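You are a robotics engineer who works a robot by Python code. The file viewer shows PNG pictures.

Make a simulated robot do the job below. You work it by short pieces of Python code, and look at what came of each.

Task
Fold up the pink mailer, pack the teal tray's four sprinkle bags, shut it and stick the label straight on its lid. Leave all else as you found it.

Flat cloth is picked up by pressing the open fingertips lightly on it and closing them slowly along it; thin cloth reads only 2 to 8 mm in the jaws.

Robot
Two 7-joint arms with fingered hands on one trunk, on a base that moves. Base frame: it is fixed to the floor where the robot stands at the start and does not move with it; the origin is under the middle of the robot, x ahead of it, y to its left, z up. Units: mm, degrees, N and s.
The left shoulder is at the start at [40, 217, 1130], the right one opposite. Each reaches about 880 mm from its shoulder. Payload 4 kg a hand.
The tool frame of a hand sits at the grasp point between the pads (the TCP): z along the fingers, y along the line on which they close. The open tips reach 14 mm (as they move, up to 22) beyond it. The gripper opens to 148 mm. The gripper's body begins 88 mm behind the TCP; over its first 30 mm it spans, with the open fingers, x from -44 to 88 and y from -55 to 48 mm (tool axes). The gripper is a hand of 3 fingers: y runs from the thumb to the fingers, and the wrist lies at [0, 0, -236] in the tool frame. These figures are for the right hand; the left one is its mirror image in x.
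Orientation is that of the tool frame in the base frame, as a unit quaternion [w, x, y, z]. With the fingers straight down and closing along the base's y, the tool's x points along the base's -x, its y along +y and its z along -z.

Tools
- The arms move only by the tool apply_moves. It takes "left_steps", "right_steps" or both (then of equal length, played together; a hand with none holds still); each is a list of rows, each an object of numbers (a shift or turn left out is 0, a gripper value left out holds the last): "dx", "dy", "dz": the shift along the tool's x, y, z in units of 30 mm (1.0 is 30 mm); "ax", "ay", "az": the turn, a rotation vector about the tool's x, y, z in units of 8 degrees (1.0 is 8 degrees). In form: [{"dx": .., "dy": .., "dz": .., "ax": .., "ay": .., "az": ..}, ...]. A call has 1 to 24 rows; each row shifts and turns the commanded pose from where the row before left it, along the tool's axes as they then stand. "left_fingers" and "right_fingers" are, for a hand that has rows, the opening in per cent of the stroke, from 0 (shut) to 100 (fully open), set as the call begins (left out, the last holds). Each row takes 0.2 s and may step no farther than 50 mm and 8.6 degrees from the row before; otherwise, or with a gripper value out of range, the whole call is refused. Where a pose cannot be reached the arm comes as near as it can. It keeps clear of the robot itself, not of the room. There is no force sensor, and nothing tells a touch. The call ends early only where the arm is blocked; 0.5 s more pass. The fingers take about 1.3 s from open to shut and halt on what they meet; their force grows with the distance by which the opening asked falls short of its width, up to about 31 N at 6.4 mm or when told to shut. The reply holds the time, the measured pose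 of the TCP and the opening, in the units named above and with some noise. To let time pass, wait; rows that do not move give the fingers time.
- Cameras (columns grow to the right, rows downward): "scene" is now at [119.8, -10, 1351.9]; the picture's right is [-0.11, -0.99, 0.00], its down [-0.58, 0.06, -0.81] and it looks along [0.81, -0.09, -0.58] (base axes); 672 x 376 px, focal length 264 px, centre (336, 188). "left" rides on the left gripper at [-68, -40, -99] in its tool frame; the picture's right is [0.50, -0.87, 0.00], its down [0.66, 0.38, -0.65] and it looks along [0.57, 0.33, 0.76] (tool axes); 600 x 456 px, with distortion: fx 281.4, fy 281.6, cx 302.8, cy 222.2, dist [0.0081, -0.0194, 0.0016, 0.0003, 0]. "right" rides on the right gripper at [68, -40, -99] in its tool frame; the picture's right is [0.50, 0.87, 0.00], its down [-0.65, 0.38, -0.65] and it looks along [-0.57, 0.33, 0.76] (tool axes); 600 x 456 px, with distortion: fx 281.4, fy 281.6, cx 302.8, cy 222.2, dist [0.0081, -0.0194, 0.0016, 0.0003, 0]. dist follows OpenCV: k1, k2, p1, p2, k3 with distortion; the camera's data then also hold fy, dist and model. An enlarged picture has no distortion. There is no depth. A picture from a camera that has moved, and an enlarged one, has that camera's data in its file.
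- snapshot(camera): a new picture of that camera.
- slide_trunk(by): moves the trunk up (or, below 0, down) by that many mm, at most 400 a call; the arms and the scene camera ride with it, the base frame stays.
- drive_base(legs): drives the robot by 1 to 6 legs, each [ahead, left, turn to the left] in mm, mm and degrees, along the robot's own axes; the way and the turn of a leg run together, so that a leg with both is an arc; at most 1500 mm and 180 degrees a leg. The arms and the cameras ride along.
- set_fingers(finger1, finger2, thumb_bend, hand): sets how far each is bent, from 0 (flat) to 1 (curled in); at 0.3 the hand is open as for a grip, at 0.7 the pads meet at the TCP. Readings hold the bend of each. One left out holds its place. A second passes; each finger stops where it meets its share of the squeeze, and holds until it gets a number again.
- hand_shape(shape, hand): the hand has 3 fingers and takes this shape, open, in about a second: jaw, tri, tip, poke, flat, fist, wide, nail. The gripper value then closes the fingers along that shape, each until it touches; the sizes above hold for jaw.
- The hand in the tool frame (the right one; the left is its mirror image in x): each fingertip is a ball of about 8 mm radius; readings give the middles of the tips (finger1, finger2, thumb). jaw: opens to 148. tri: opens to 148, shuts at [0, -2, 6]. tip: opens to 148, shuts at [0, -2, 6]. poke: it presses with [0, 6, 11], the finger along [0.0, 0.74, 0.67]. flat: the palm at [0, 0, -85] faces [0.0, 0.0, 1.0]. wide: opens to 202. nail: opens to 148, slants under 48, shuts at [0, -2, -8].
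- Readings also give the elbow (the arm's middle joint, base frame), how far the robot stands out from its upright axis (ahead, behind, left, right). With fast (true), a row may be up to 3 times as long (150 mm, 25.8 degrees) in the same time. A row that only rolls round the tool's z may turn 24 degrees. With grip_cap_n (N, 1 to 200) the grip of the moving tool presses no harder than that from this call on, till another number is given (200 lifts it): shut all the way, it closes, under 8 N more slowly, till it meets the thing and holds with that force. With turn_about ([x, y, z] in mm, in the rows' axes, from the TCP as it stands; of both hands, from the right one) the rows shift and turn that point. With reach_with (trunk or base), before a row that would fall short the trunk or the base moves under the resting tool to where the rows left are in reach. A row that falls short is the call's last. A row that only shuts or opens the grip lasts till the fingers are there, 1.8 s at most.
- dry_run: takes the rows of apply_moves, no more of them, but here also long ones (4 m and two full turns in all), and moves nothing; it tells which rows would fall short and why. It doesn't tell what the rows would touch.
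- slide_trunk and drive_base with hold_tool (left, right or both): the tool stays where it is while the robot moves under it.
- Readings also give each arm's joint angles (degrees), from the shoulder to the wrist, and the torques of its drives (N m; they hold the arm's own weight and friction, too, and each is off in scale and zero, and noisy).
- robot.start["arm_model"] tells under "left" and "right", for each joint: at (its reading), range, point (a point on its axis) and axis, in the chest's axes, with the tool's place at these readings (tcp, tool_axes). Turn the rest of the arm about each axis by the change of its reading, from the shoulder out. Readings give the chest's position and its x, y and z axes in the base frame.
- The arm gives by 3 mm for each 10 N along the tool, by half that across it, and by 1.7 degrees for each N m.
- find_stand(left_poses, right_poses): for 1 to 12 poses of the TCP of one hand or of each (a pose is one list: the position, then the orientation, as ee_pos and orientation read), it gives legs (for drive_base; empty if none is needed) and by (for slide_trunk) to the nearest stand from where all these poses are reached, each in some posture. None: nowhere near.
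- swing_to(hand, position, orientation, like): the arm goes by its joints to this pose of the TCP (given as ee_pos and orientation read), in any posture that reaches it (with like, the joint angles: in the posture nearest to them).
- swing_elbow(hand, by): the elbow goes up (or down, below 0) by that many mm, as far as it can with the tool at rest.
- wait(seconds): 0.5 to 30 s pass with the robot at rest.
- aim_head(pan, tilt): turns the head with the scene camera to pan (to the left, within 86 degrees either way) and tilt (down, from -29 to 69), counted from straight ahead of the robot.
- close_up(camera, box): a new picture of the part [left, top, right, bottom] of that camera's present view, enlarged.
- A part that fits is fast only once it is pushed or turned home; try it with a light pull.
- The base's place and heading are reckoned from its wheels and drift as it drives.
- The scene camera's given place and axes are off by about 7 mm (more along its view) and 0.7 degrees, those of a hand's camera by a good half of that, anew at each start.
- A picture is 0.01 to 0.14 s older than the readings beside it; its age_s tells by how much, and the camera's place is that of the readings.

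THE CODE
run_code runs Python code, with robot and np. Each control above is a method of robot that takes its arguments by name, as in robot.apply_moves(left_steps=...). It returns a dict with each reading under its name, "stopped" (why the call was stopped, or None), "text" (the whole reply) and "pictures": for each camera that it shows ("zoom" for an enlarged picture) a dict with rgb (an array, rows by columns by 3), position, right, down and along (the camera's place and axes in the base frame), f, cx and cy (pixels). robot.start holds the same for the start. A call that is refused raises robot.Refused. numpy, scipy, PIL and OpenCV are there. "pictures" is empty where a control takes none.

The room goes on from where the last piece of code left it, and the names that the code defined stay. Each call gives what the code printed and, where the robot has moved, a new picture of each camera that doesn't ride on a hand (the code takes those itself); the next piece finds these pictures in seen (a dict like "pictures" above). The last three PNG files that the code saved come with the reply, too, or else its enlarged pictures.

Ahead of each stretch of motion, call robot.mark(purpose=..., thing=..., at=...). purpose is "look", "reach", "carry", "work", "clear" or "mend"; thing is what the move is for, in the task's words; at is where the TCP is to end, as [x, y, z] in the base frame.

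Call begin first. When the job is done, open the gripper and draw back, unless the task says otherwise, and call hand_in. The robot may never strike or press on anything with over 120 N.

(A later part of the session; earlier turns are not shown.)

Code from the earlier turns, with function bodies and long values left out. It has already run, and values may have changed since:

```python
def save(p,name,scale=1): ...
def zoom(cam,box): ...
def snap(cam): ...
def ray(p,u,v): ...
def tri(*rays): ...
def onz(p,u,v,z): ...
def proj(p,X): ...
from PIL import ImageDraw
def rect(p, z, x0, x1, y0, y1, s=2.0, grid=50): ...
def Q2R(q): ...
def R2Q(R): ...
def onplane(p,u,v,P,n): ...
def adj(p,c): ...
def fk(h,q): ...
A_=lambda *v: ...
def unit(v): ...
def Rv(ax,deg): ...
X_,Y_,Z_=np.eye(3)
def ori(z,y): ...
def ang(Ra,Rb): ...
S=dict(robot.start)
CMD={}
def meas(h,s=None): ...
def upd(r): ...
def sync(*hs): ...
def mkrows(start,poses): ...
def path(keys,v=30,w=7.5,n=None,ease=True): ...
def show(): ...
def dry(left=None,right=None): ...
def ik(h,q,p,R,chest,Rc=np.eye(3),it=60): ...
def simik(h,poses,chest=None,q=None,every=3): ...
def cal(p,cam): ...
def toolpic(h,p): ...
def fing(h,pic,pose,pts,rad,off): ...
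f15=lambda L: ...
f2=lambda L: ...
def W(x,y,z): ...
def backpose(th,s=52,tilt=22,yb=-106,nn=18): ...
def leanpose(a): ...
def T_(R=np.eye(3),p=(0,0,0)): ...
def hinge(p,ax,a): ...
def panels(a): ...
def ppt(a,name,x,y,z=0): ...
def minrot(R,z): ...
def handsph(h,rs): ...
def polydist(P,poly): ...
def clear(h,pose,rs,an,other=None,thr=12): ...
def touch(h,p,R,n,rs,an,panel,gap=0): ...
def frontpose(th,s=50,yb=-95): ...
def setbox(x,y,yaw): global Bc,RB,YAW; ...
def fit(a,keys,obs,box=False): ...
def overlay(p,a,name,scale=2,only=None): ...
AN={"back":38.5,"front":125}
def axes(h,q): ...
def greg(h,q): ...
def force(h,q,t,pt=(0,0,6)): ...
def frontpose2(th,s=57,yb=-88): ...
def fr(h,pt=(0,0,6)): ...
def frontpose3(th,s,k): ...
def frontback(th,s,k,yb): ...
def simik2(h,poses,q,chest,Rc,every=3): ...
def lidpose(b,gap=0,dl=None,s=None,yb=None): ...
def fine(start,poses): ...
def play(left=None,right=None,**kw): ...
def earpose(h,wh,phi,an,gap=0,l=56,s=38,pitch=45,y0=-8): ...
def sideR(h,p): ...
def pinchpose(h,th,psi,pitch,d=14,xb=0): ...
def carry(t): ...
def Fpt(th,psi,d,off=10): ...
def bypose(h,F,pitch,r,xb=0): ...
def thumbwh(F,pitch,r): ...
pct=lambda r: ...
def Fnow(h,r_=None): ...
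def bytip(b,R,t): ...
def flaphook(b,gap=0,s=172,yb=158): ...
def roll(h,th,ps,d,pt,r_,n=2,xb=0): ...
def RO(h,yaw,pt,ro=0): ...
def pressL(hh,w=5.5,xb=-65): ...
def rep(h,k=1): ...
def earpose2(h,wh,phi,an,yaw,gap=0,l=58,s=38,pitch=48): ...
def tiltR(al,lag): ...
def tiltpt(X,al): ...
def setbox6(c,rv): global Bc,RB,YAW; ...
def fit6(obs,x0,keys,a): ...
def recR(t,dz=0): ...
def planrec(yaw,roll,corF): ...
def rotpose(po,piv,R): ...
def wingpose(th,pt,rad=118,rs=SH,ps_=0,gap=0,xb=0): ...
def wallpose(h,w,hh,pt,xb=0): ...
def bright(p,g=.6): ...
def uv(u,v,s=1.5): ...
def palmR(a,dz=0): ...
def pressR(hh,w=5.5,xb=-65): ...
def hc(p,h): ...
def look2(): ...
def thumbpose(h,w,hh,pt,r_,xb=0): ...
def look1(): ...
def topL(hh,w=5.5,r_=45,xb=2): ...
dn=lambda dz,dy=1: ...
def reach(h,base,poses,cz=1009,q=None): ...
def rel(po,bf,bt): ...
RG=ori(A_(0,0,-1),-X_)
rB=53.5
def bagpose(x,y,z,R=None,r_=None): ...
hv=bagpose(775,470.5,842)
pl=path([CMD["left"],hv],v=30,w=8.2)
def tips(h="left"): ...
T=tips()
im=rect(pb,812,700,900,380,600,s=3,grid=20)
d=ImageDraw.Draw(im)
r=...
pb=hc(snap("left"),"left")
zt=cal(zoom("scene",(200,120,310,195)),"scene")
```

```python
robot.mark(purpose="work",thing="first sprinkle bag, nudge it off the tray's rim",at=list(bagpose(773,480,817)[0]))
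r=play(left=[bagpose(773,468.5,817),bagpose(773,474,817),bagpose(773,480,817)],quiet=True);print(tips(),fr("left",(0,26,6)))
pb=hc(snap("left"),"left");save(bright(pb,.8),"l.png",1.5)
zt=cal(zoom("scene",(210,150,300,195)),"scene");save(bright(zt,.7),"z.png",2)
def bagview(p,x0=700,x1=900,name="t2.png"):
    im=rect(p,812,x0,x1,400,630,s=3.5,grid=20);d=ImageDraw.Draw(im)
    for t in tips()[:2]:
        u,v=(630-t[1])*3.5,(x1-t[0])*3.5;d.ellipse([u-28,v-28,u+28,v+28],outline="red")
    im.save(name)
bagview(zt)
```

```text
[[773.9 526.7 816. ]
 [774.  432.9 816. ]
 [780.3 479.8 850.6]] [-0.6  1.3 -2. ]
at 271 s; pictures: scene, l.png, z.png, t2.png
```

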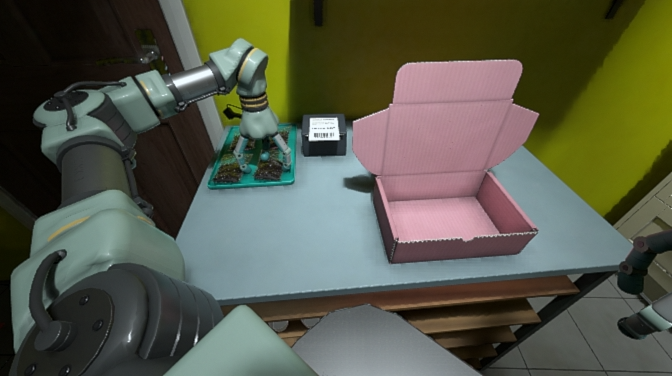

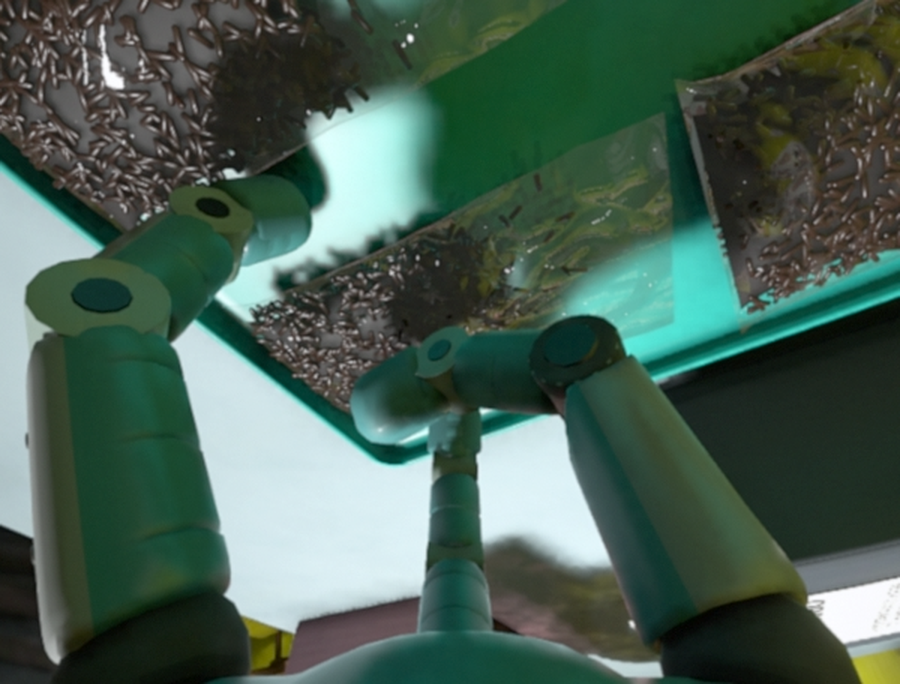

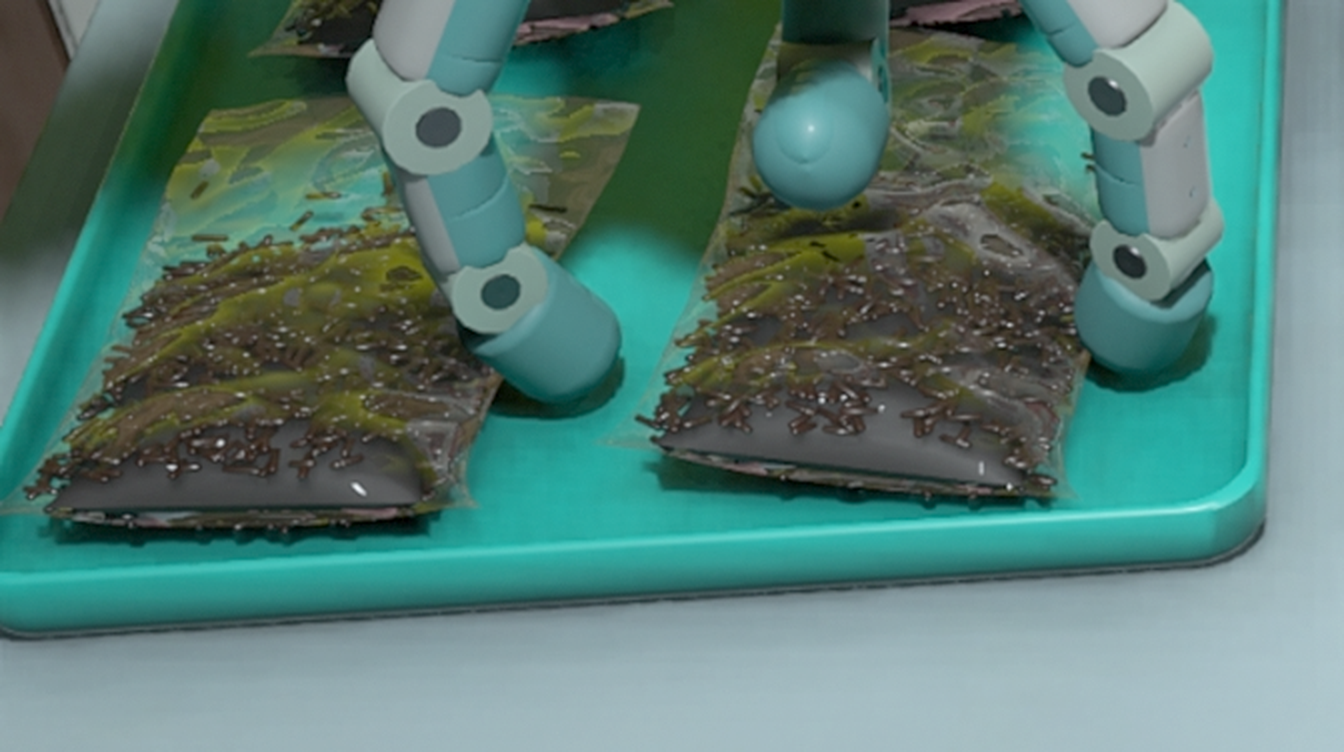

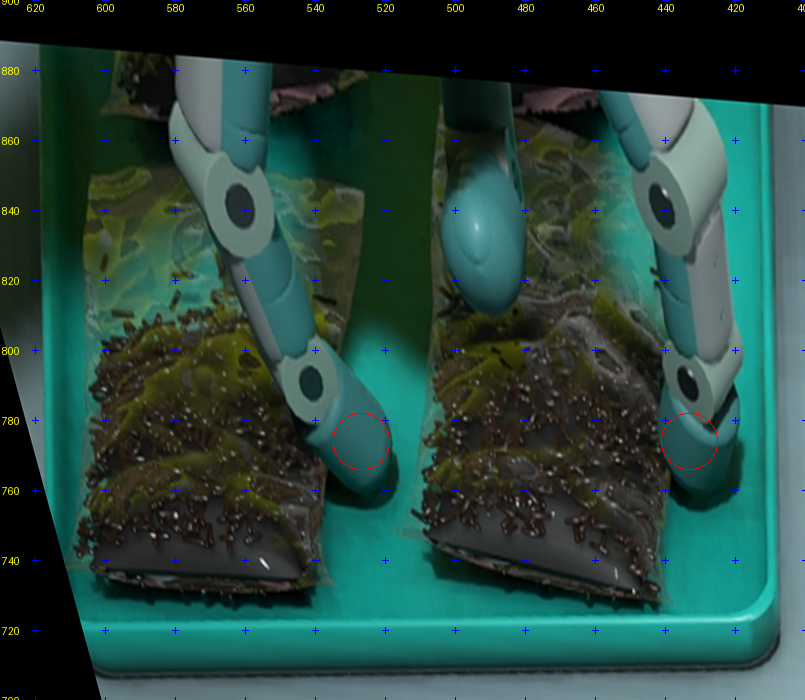

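```python
robot.mark(purpose="reach",thing="first sprinkle bag",at=list(bagpose(773,475,810)[0]))
r=play(left=[bagpose(773,475,817),bagpose(773,475.5,810.5)],quiet=True);print(tips(),fr("left",(0,26,6)))
zt=cal(zoom("scene",(210,150,300,195)),"scene");save(bright(zt,.7),"z.png",2)
```

```text
[[774.1 522.7 814.1]
 [774.3 430.7 813.4]
 [780.7 476.4 850.8]] [ 0.1 -0.  -8.4]
at 272 s; pictures: scene, z.png
```

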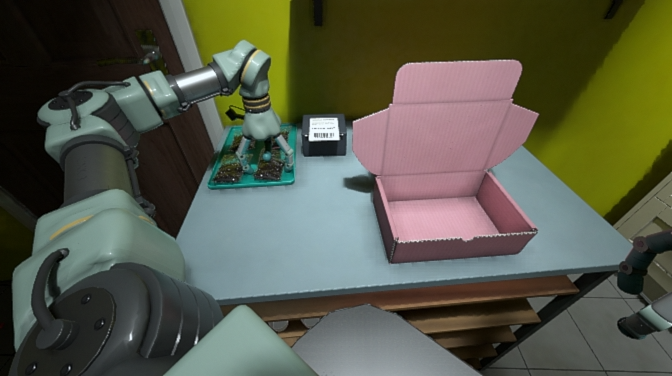

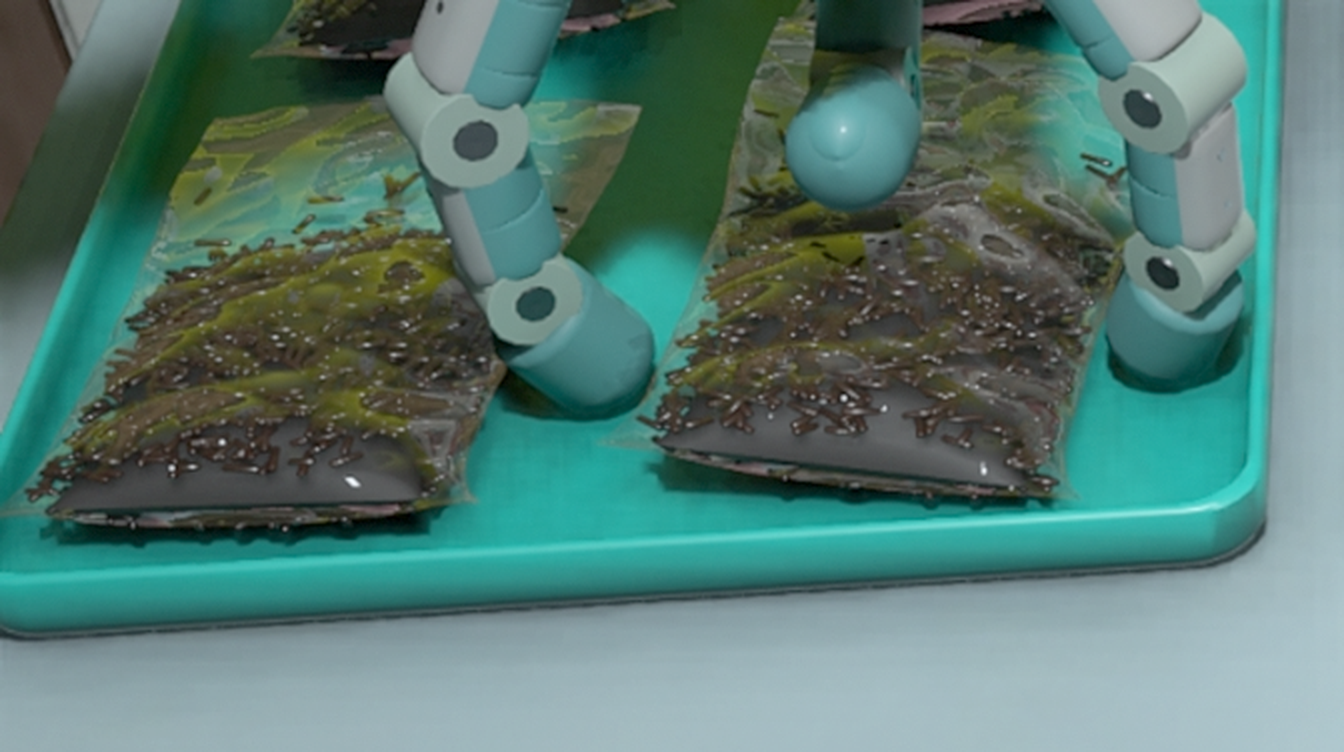

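```python
r=play(left=[bagpose(773,475.5,813)],quiet=True)
r=robot.set_fingers(finger1=0.62,finger2=0.62,hand="left");upd(r);print(S["left_fingertips"],S["left_bend"],tips(),fr("left",(0,26,6)))
zt=cal(zoom("scene",(210,150,300,195)),"scene");save(bright(zt,.7),"z.png",2)
pb=hc(snap("left"),"left");save(bright(pb,.8),"l.png",1.5)
```

```text
[[-38.3, 20.6, 7.0], [36.0, 20.6, 8.7], [-0.2, 22.1, -27.2]] [0.5, 0.51, 0.94] [[780.7 515.2 814.2]
 [780.7 440.9 812.5]
 [779.3 477.1 848.4]] [ 0.3  1.3 -6.1]
at 275 s; pictures: scene, z.png, l.png
```

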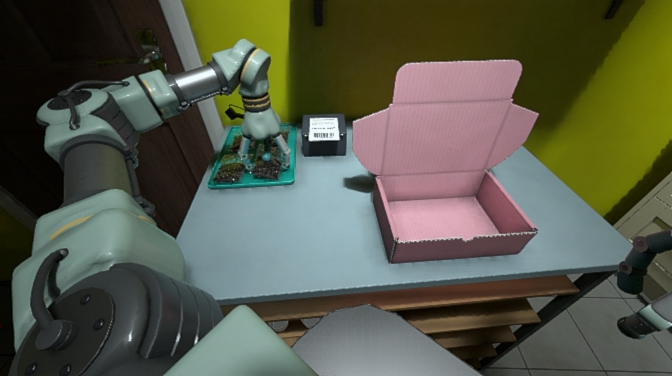

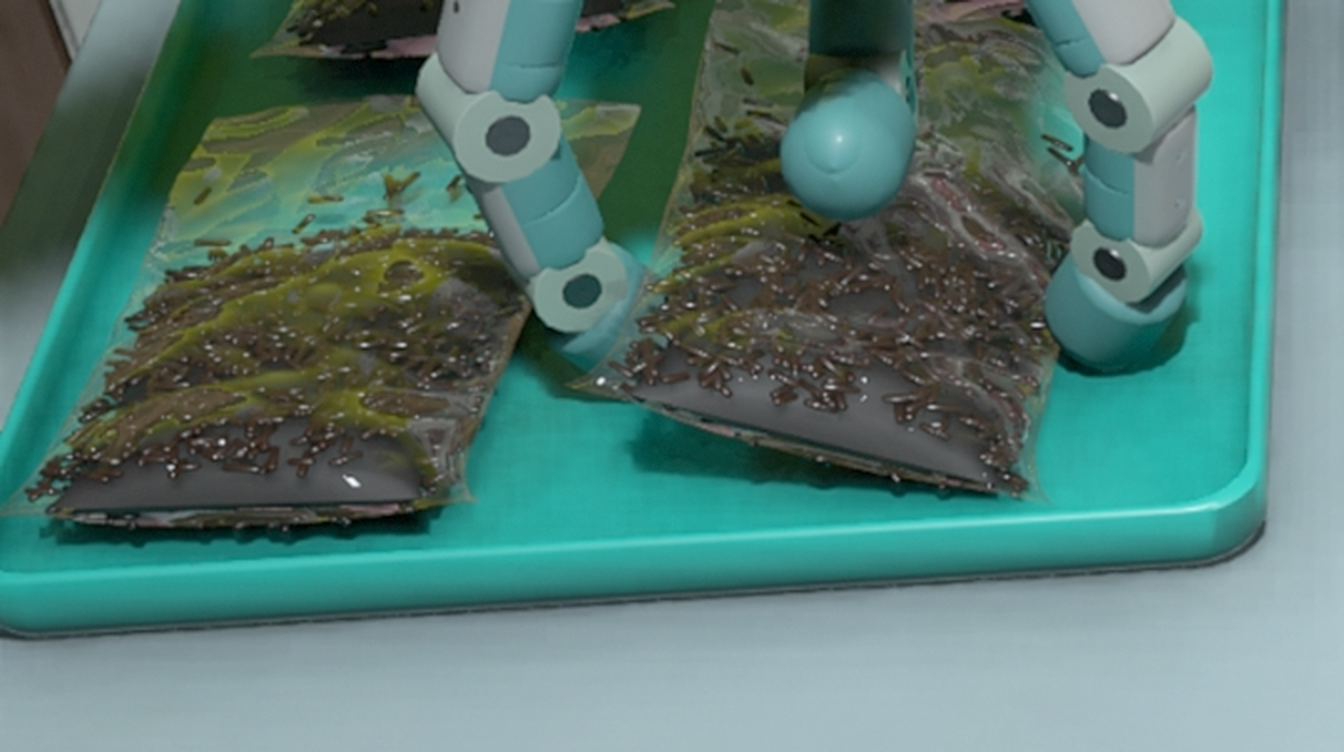

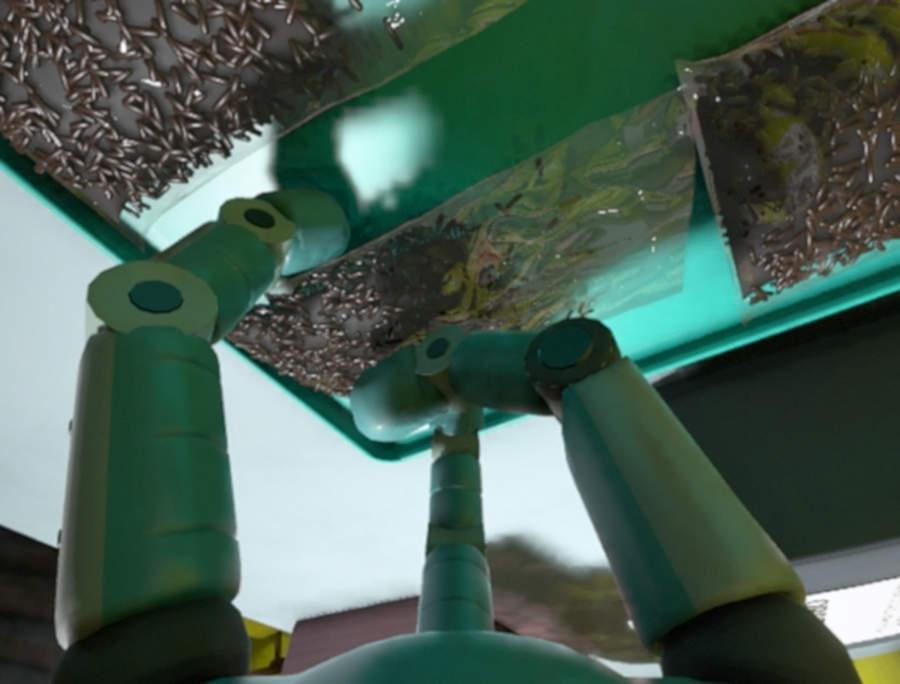

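```python
robot.mark(purpose="carry",thing="first sprinkle bag",at=list(bagpose(540,140,830)[0]))
r=play(left=[bagpose(773,475.5,819),bagpose(773,475.5,832)],quiet=True);print(S["left_fingertips"],S["left_bend"],fr("left",(0,26,6)))
zt=cal(zoom("scene",(210,140,300,195)),"scene");save(bright(zt,.7),"z.png",2)
pb=hc(snap("left"),"left");save(bright(pb,.8),"l.png",1.5)
```

```text
[[-37.7, 21.5, 9.3], [35.8, 19.7, 8.8], [0.9, 21.5, -28.0]] [0.51, 0.51, 0.93] [-0.1  0.8 -0.1]
at 276 s; pictures: scene, z.png, l.png
```

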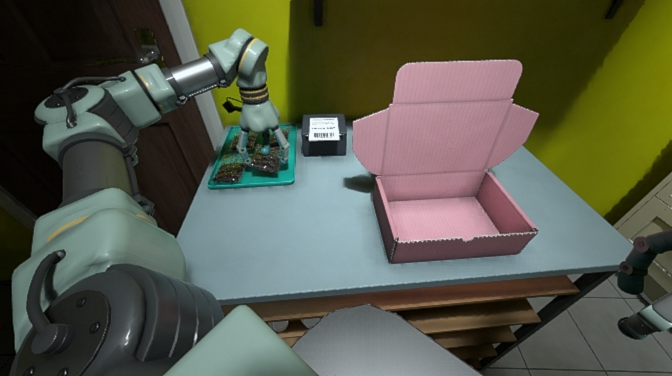

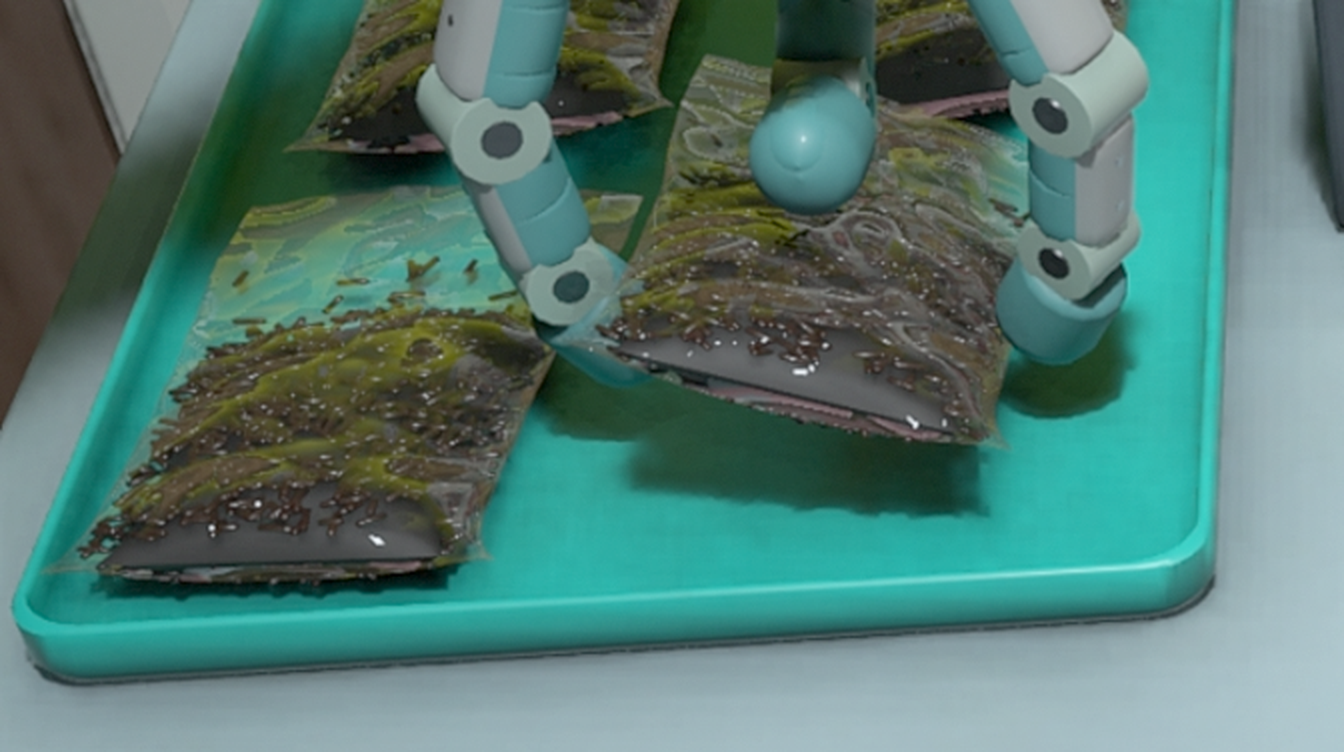

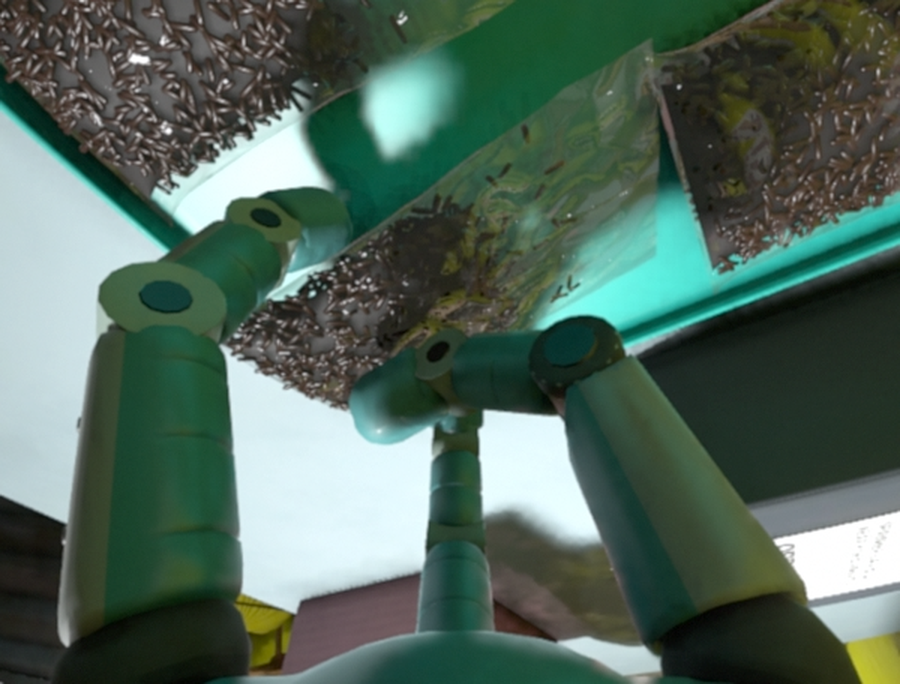

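```python
RGl=Rv(Y_,-12)@RG
def carry(src,yc,zrel,xc=545,v=38):
    keys=[CMD["left"],bagpose(src[0]-10,src[1]-3,882)]
    if src[0]>850: keys.append(bagpose(src[0]-120,src[1]-5,905))
    keys+=[bagpose(640,430,918,Rv(Y_,-6)@RG),bagpose(548,305,926,RGl),bagpose(xc-1,yc+28,920,RGl),bagpose(xc,yc,880,RGl),bagpose(xc,yc,zrel,RGl)]
    return path(keys,v=v)
pl=carry((773,475),57,819,v=34)
print(len(pl))
for i,po in enumerate(pl):
    s=clear("left",po,(44,44,-21),AN)
    if s: print(i,s)
dry(pl)
r=play(left=pl);print(tips(),fr("left",(0,26,6)),S["left_elbow"])
z=cal(zoom("scene",(350,110,560,270)),"scene");save(bright(z,.8),"z.png",2)
pb=hc(snap("left"),"left");save(bright(pb,.8),"l.png",1.5)
```

```text
21
19 iR:8(f2K)
20 base:8(f1T) iR:6(f2K) table:10(f1T)
every row is in reach
left fingertips at the last pose, as now bent (base frame): [[552.0, 97.0, 818.0], [553.0, 23.0, 818.0], [544.0, 59.0, 854.0]]
left at [572.1  56.9 829.6] err [ 2.2 -0.1 -0.8] rot err 0.1 open 35.9 q [  99.   18.  -92.   95. -132.  117.   79.]
right at [322.4  -2.8 943.7] err [-0.7  1.7  0.5] rot err 0.1 open 48.6 q [ 104.   35.  -73.  118. -116.  133.  129.]
[[554.3  93.  816.8]
 [553.6  23.1 816.3]
 [545.9  57.4 852.4]] [ 0.3  1.5 -0.4] [627.8, 319.1, 1060.4]
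at 281 s; pictures: scene, z.png, l.png
```

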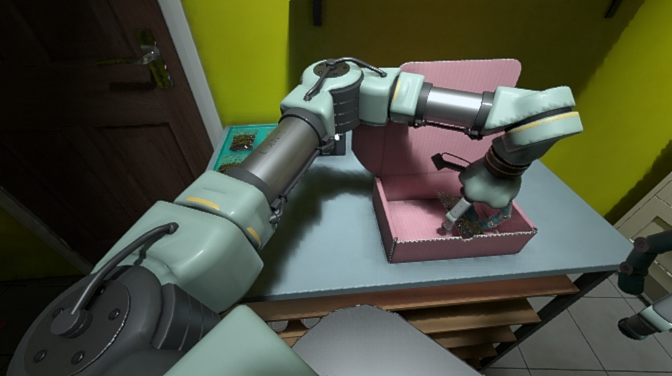

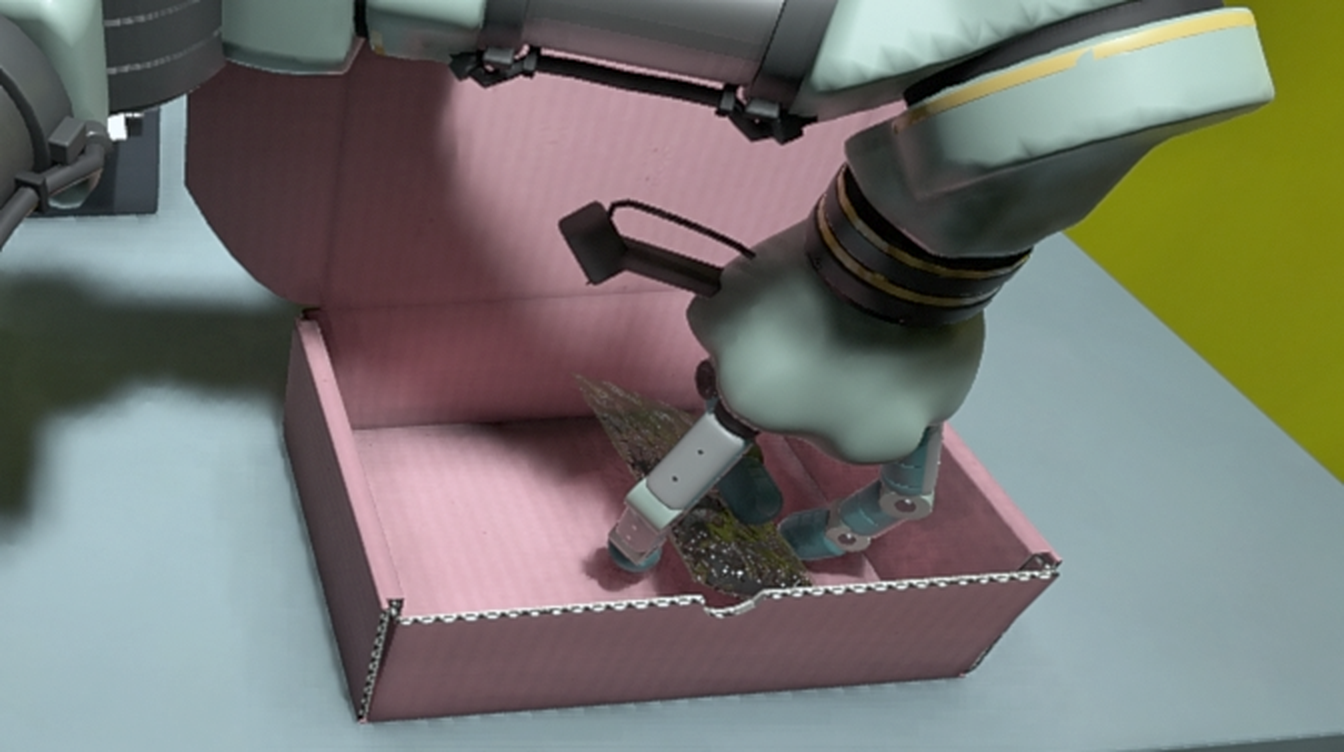

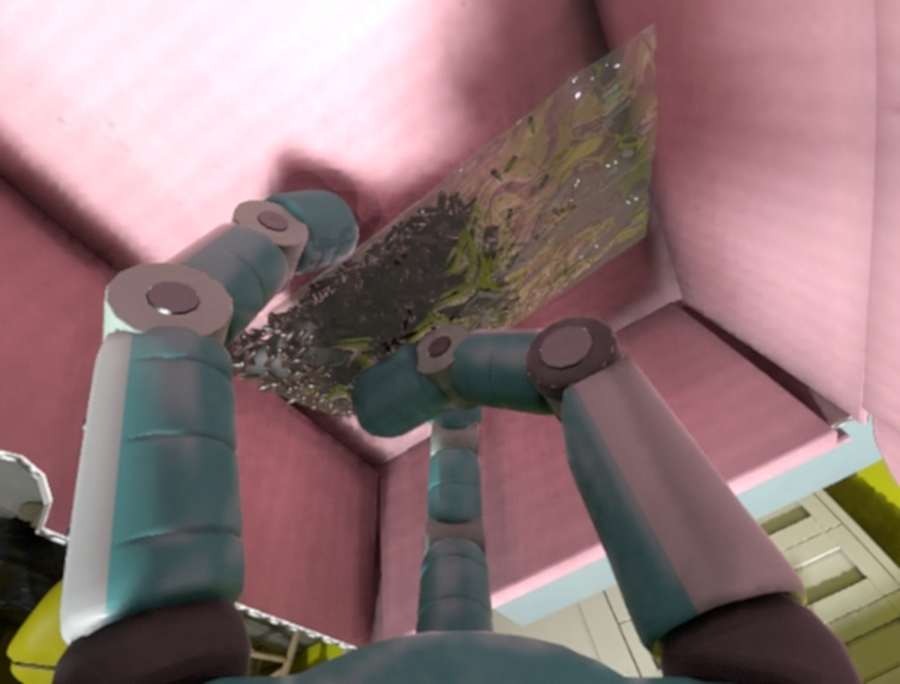

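```python
robot.mark(purpose="clear",thing="first sprinkle bag",at=list(bagpose(545,65,900,RGl)[0]))
r=robot.set_fingers(finger1=0.445,finger2=0.445,hand="left");upd(r);print(S["left_fingertips"],S["left_bend"])
def back(dst,yc,xc=545,v=42):
    keys=[CMD["left"],bagpose(xc,yc+3,880,RGl),bagpose(xc,yc+35,915,RGl),bagpose(552,305,915,RGl),bagpose(660,440,895,Rv(Y_,-5)@RG),bagpose(dst[0]-12,dst[1]-6,868),bagpose(*dst)]
    return path(keys,v=v)
pl=back((773,560,842),57)
for i,po in enumerate(pl):
    s=clear("left",po,(55,55,-21),AN)
    if s: print(i,s)
robot.mark(purpose="reach",thing="second sprinkle bag",at=list(bagpose(773,555,812)[0]))
r=play(left=pl);print(S["left_fingertips"],tips())
z=cal(zoom("scene",(350,150,560,270)),"scene");save(bright(z,.8),"z.png",1.5)
zt=cal(zoom("scene",(200,120,310,195)),"scene");save(bright(zt,.7),"z2.png",2)
pb=hc(snap("left"),"left");bagview(pb)
```

```text
[[-49.2, 27.9, 7.1], [48.6, 28.6, 7.2], [0.3, 21.0, -28.7]] [0.44, 0.44, 0.94]
0 iR:8(f2m)
left at [802.2 563.5 848.5] err [2.4 3.5 0.5] rot err 0.6 open 45.4 q [ 116.   88. -102.   90. -136.  129.   -2.]
right at [323.5  -2.5 943.5] err [0.4 2.  0.3] rot err 0.1 open 48.6 q [ 104.   35.  -73.  118. -116.  133.  129.]
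[[-49.1, 27.9, 5.7], [48.3, 28.0, 6.8], [0.3, 21.0, -28.7]] [[774.6 612.7 842.3]
 [773.9 515.3 842. ]
 [781.1 563.6 877.1]]
at 286 s; pictures: scene, z.png, z2.png, t2.png
```

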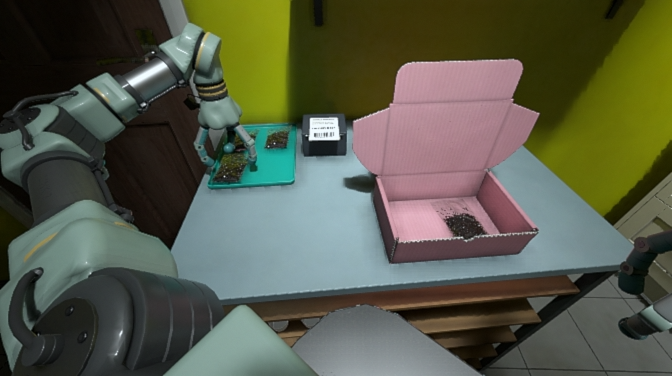

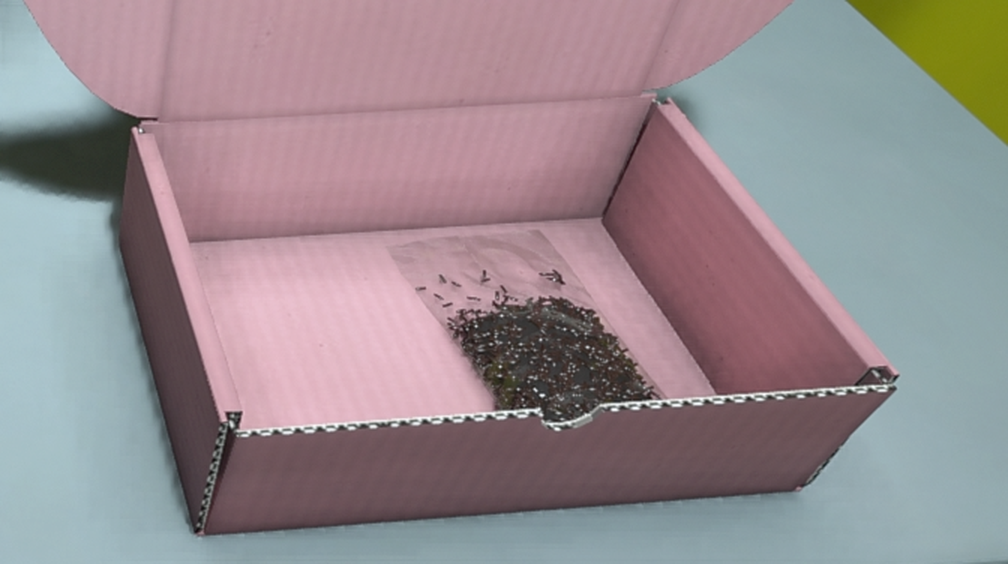

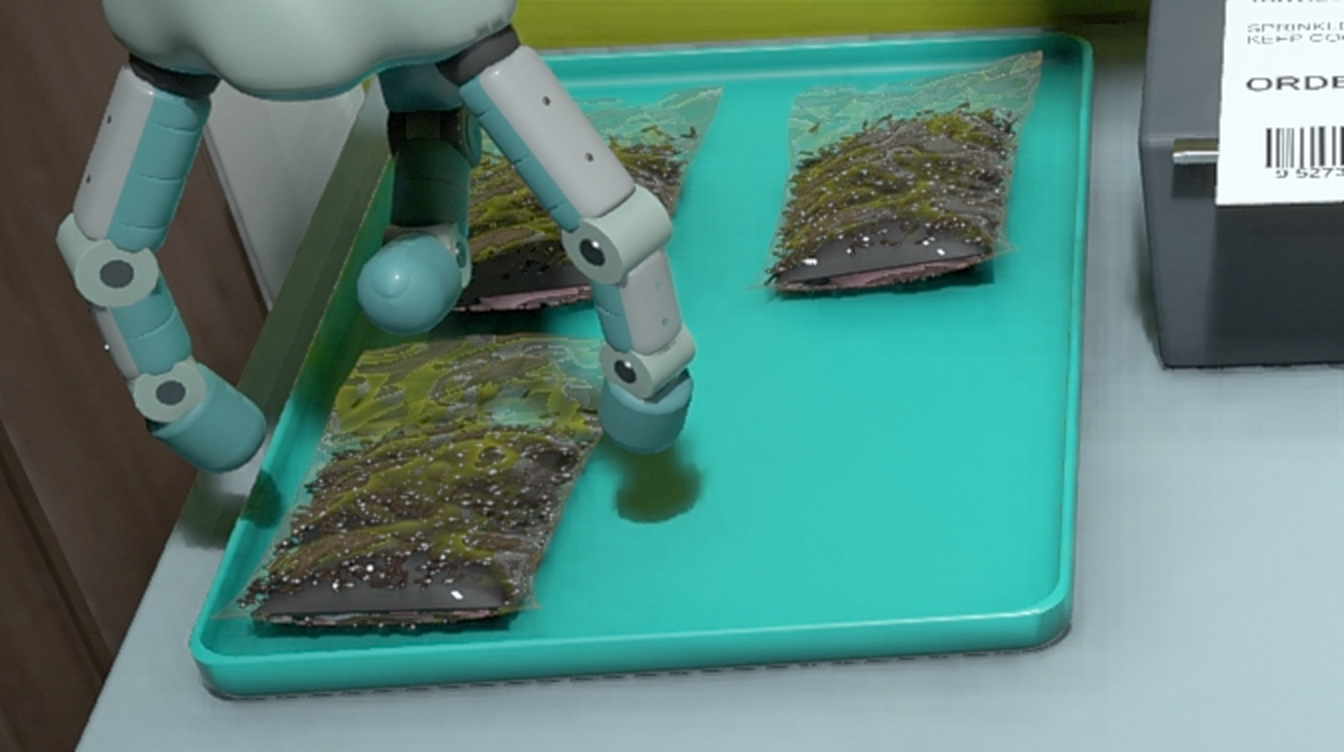

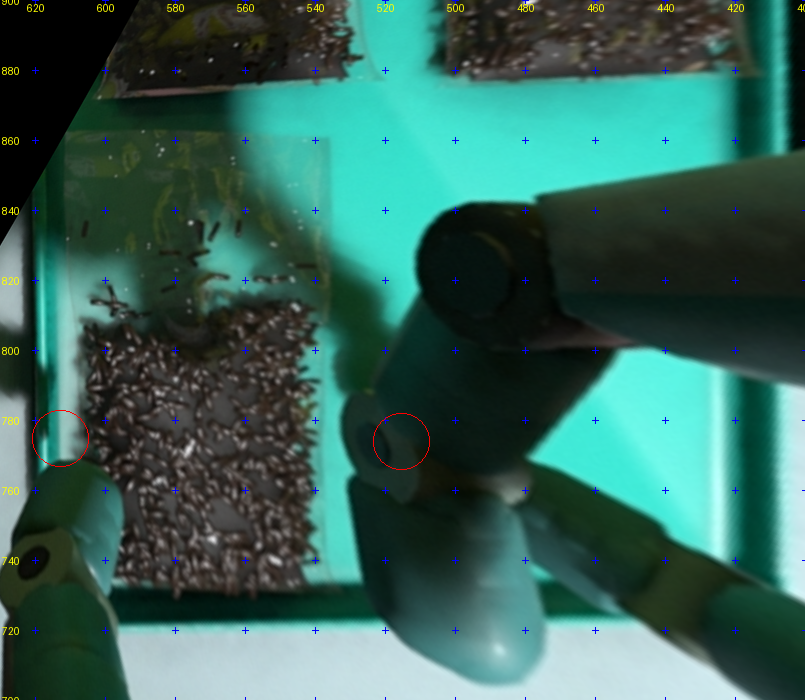

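```python
pl=[bagpose(772,ty-52.2,z_) for ty,z_ in ((611,831),(610.5,824),(605,820.5),(598,818),(588,816.5))]
r=play(left=pl,quiet=True);print(tips(),fr("left",(0,26,6)))
zt=cal(zoom("scene",(200,140,290,195)),"scene");save(bright(zt,.7),"z.png",2)
pb=hc(snap("left"),"left");bagview(pb)
```

```text
[[772.4 588.4 817.2]
 [772.1 490.2 817. ]
 [779.  538.6 854.1]] [ 0.2  0.2 -4.3]
at 288 s; pictures: scene, z.png, t2.png
```

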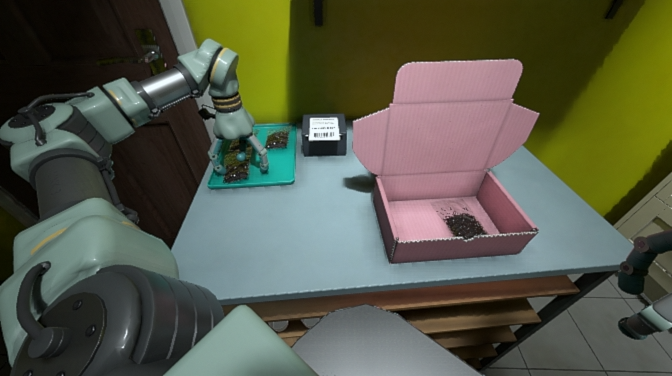

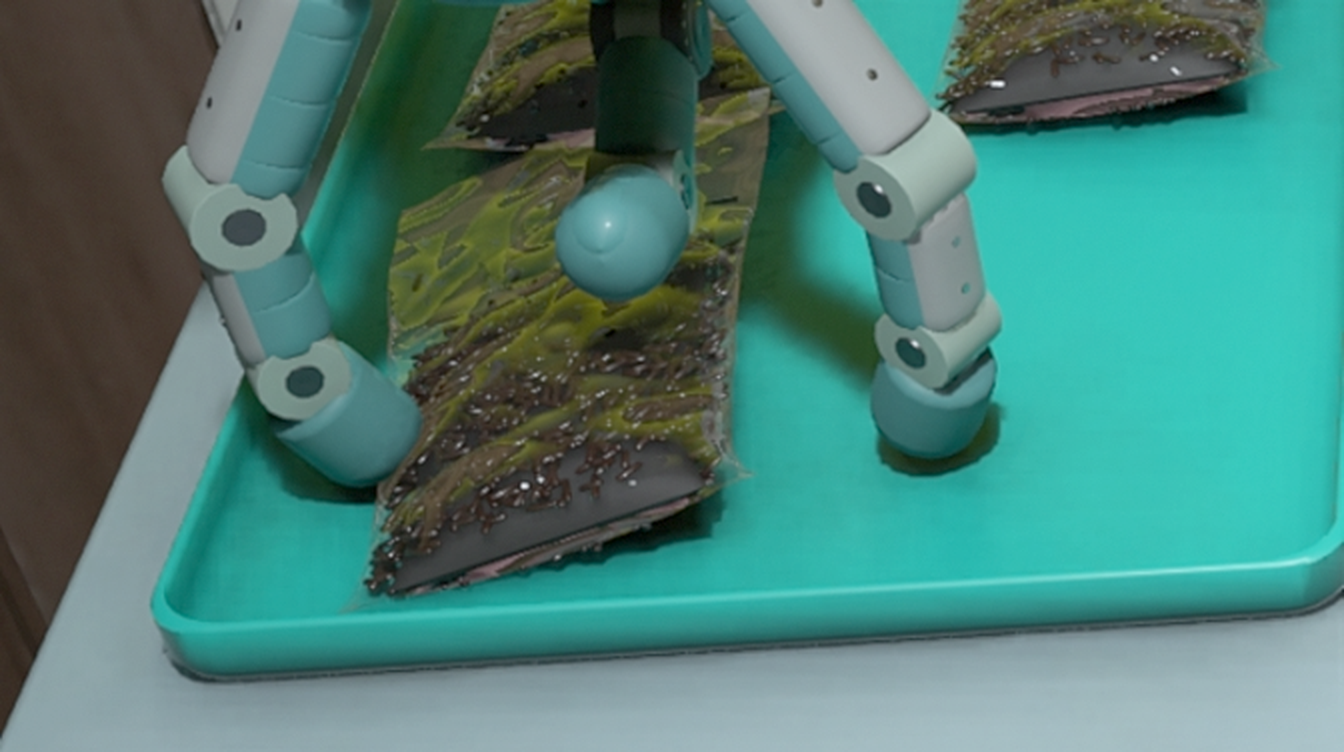

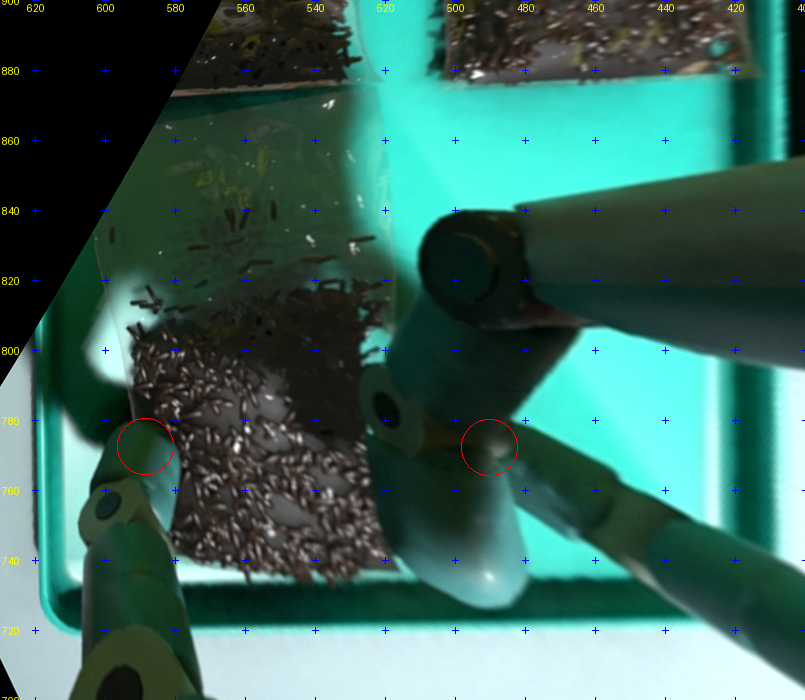

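```python
pl=[bagpose(770,ty-52.5,z_) for ty,z_ in ((595,819.5),(601.5,818),(601.5,813))]
r=play(left=pl,quiet=True);print(tips(),fr("left",(0,26,6)))
zt=cal(zoom("scene",(200,140,290,195)),"scene");save(bright(zt,.7),"z0.png",1.5)
r=robot.set_fingers(finger1=0.62,finger2=0.62,hand="left");upd(r);print(S["left_fingertips"],S["left_bend"],tips(),fr("left",(0,26,6)))
zt=cal(zoom("scene",(200,140,290,195)),"scene");save(bright(zt,.7),"z.png",1.5)
```

```text
[[771.  599.8 812.1]
 [771.1 503.  811.9]
 [778.1 551.1 847.3]] [-0.3  0.5 -4.5]
[[-48.0, 25.8, 6.6], [44.1, 24.6, 6.2], [0.2, 21.4, -27.7]] [0.45, 0.47, 0.94] [[773.1 599.3 812.1]
 [774.1 507.2 813.1]
 [777.4 551.4 846.7]] [ 0.2  1.8 -4.8]
at 291 s; pictures: scene, z0.png, z.png
```

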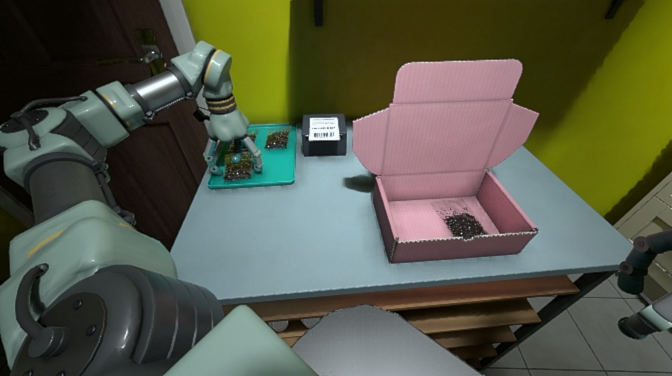

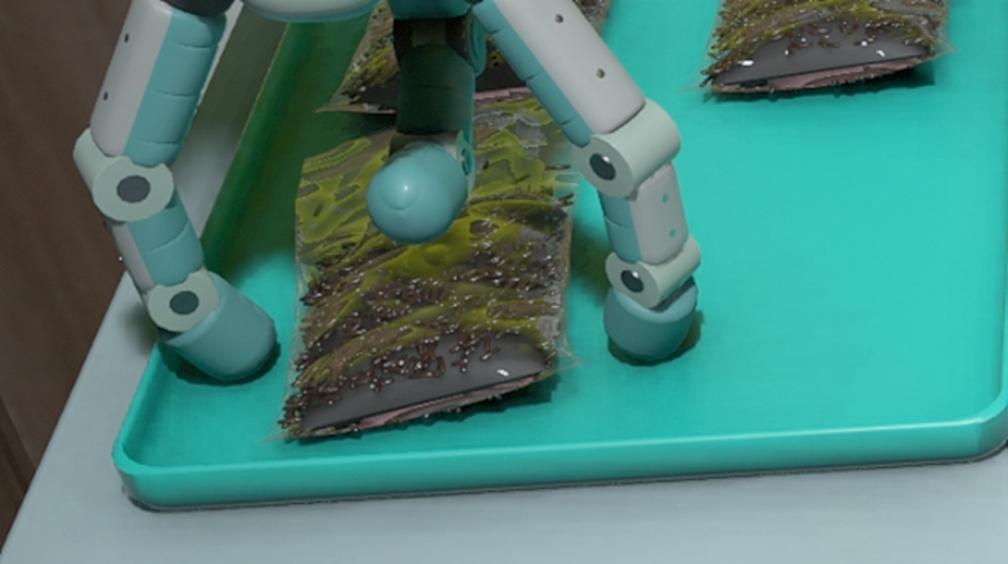

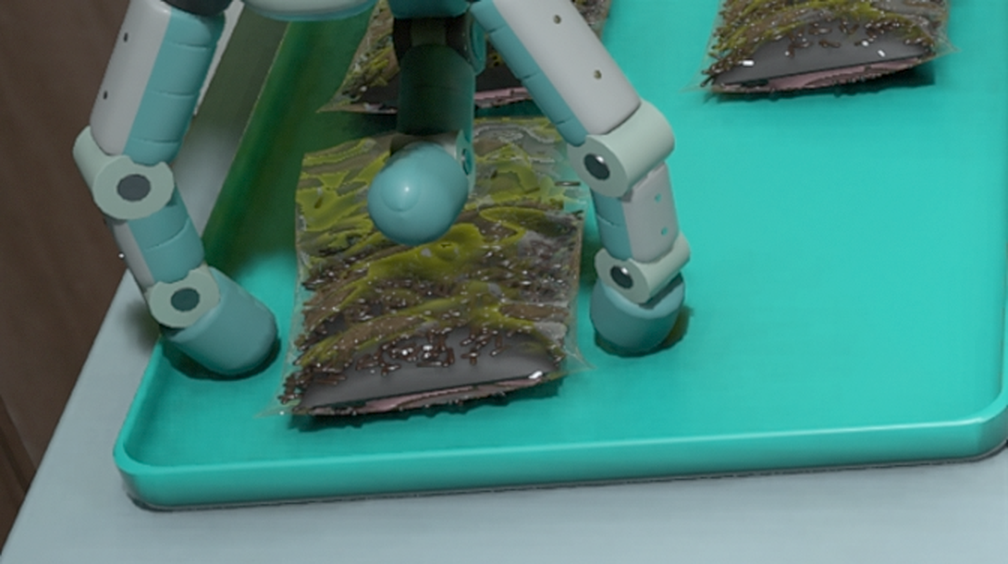

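```python
r=play(left=[bagpose(770,549.5,816.5)],quiet=True);print(tips(),fr("left",(0,26,6)),S["left_bend"])
r=robot.set_fingers(finger1=0.63,finger2=0.63,hand="left");upd(r);print(S["left_fingertips"],S["left_bend"],tips(),fr("left",(0,26,6)))
zt=cal(zoom("scene",(200,140,290,195)),"scene");save(bright(zt,.7),"z.png",1.5)
```

```text
[[773.9 599.6 815.5]
 [776.1 507.1 815.4]
 [778.2 551.6 850.1]] [ 0.   0.6 -0.9] [0.45, 0.48, 0.94]
[[-49.3, 23.8, 6.7], [42.4, 21.9, 7.7], [0.2, 21.4, -30.1]] [0.45, 0.48, 0.91] [[775.9 600.7 815.4]
 [777.6 509.  814.9]
 [778.2 551.4 852.5]] [ 0.6  0.5 -2.3]
at 293 s; pictures: scene, z.png
```

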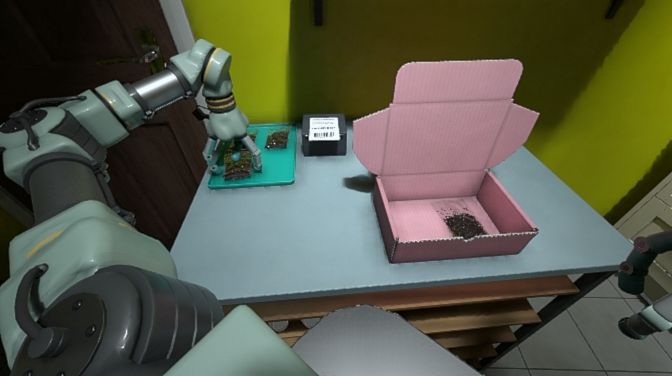

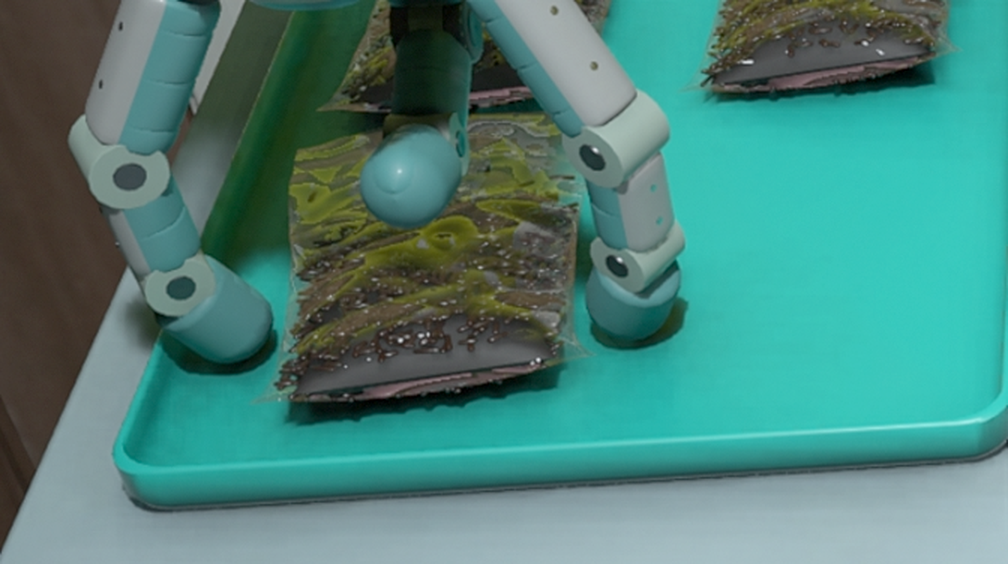

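```python
robot.mark(purpose="carry",thing="second sprinkle bag",at=list(bagpose(545,143,820)[0]))
r=play(left=[bagpose(770,549.5,823),bagpose(769,549,840)],quiet=True);print(S["left_fingertips"],S["left_bend"])
zt=cal(zoom("scene",(200,130,290,195)),"scene");save(bright(zt,.7),"z.png",1.5)
pb=hc(snap("left"),"left");save(bright(pb,.8),"l.png",1.3)
```

```text
[[-48.3, 25.2, 6.2], [43.6, 21.9, 7.5], [0.0, 21.0, -28.9]] [0.45, 0.48, 0.93]
at 294 s; pictures: scene, z.png, l.png
```

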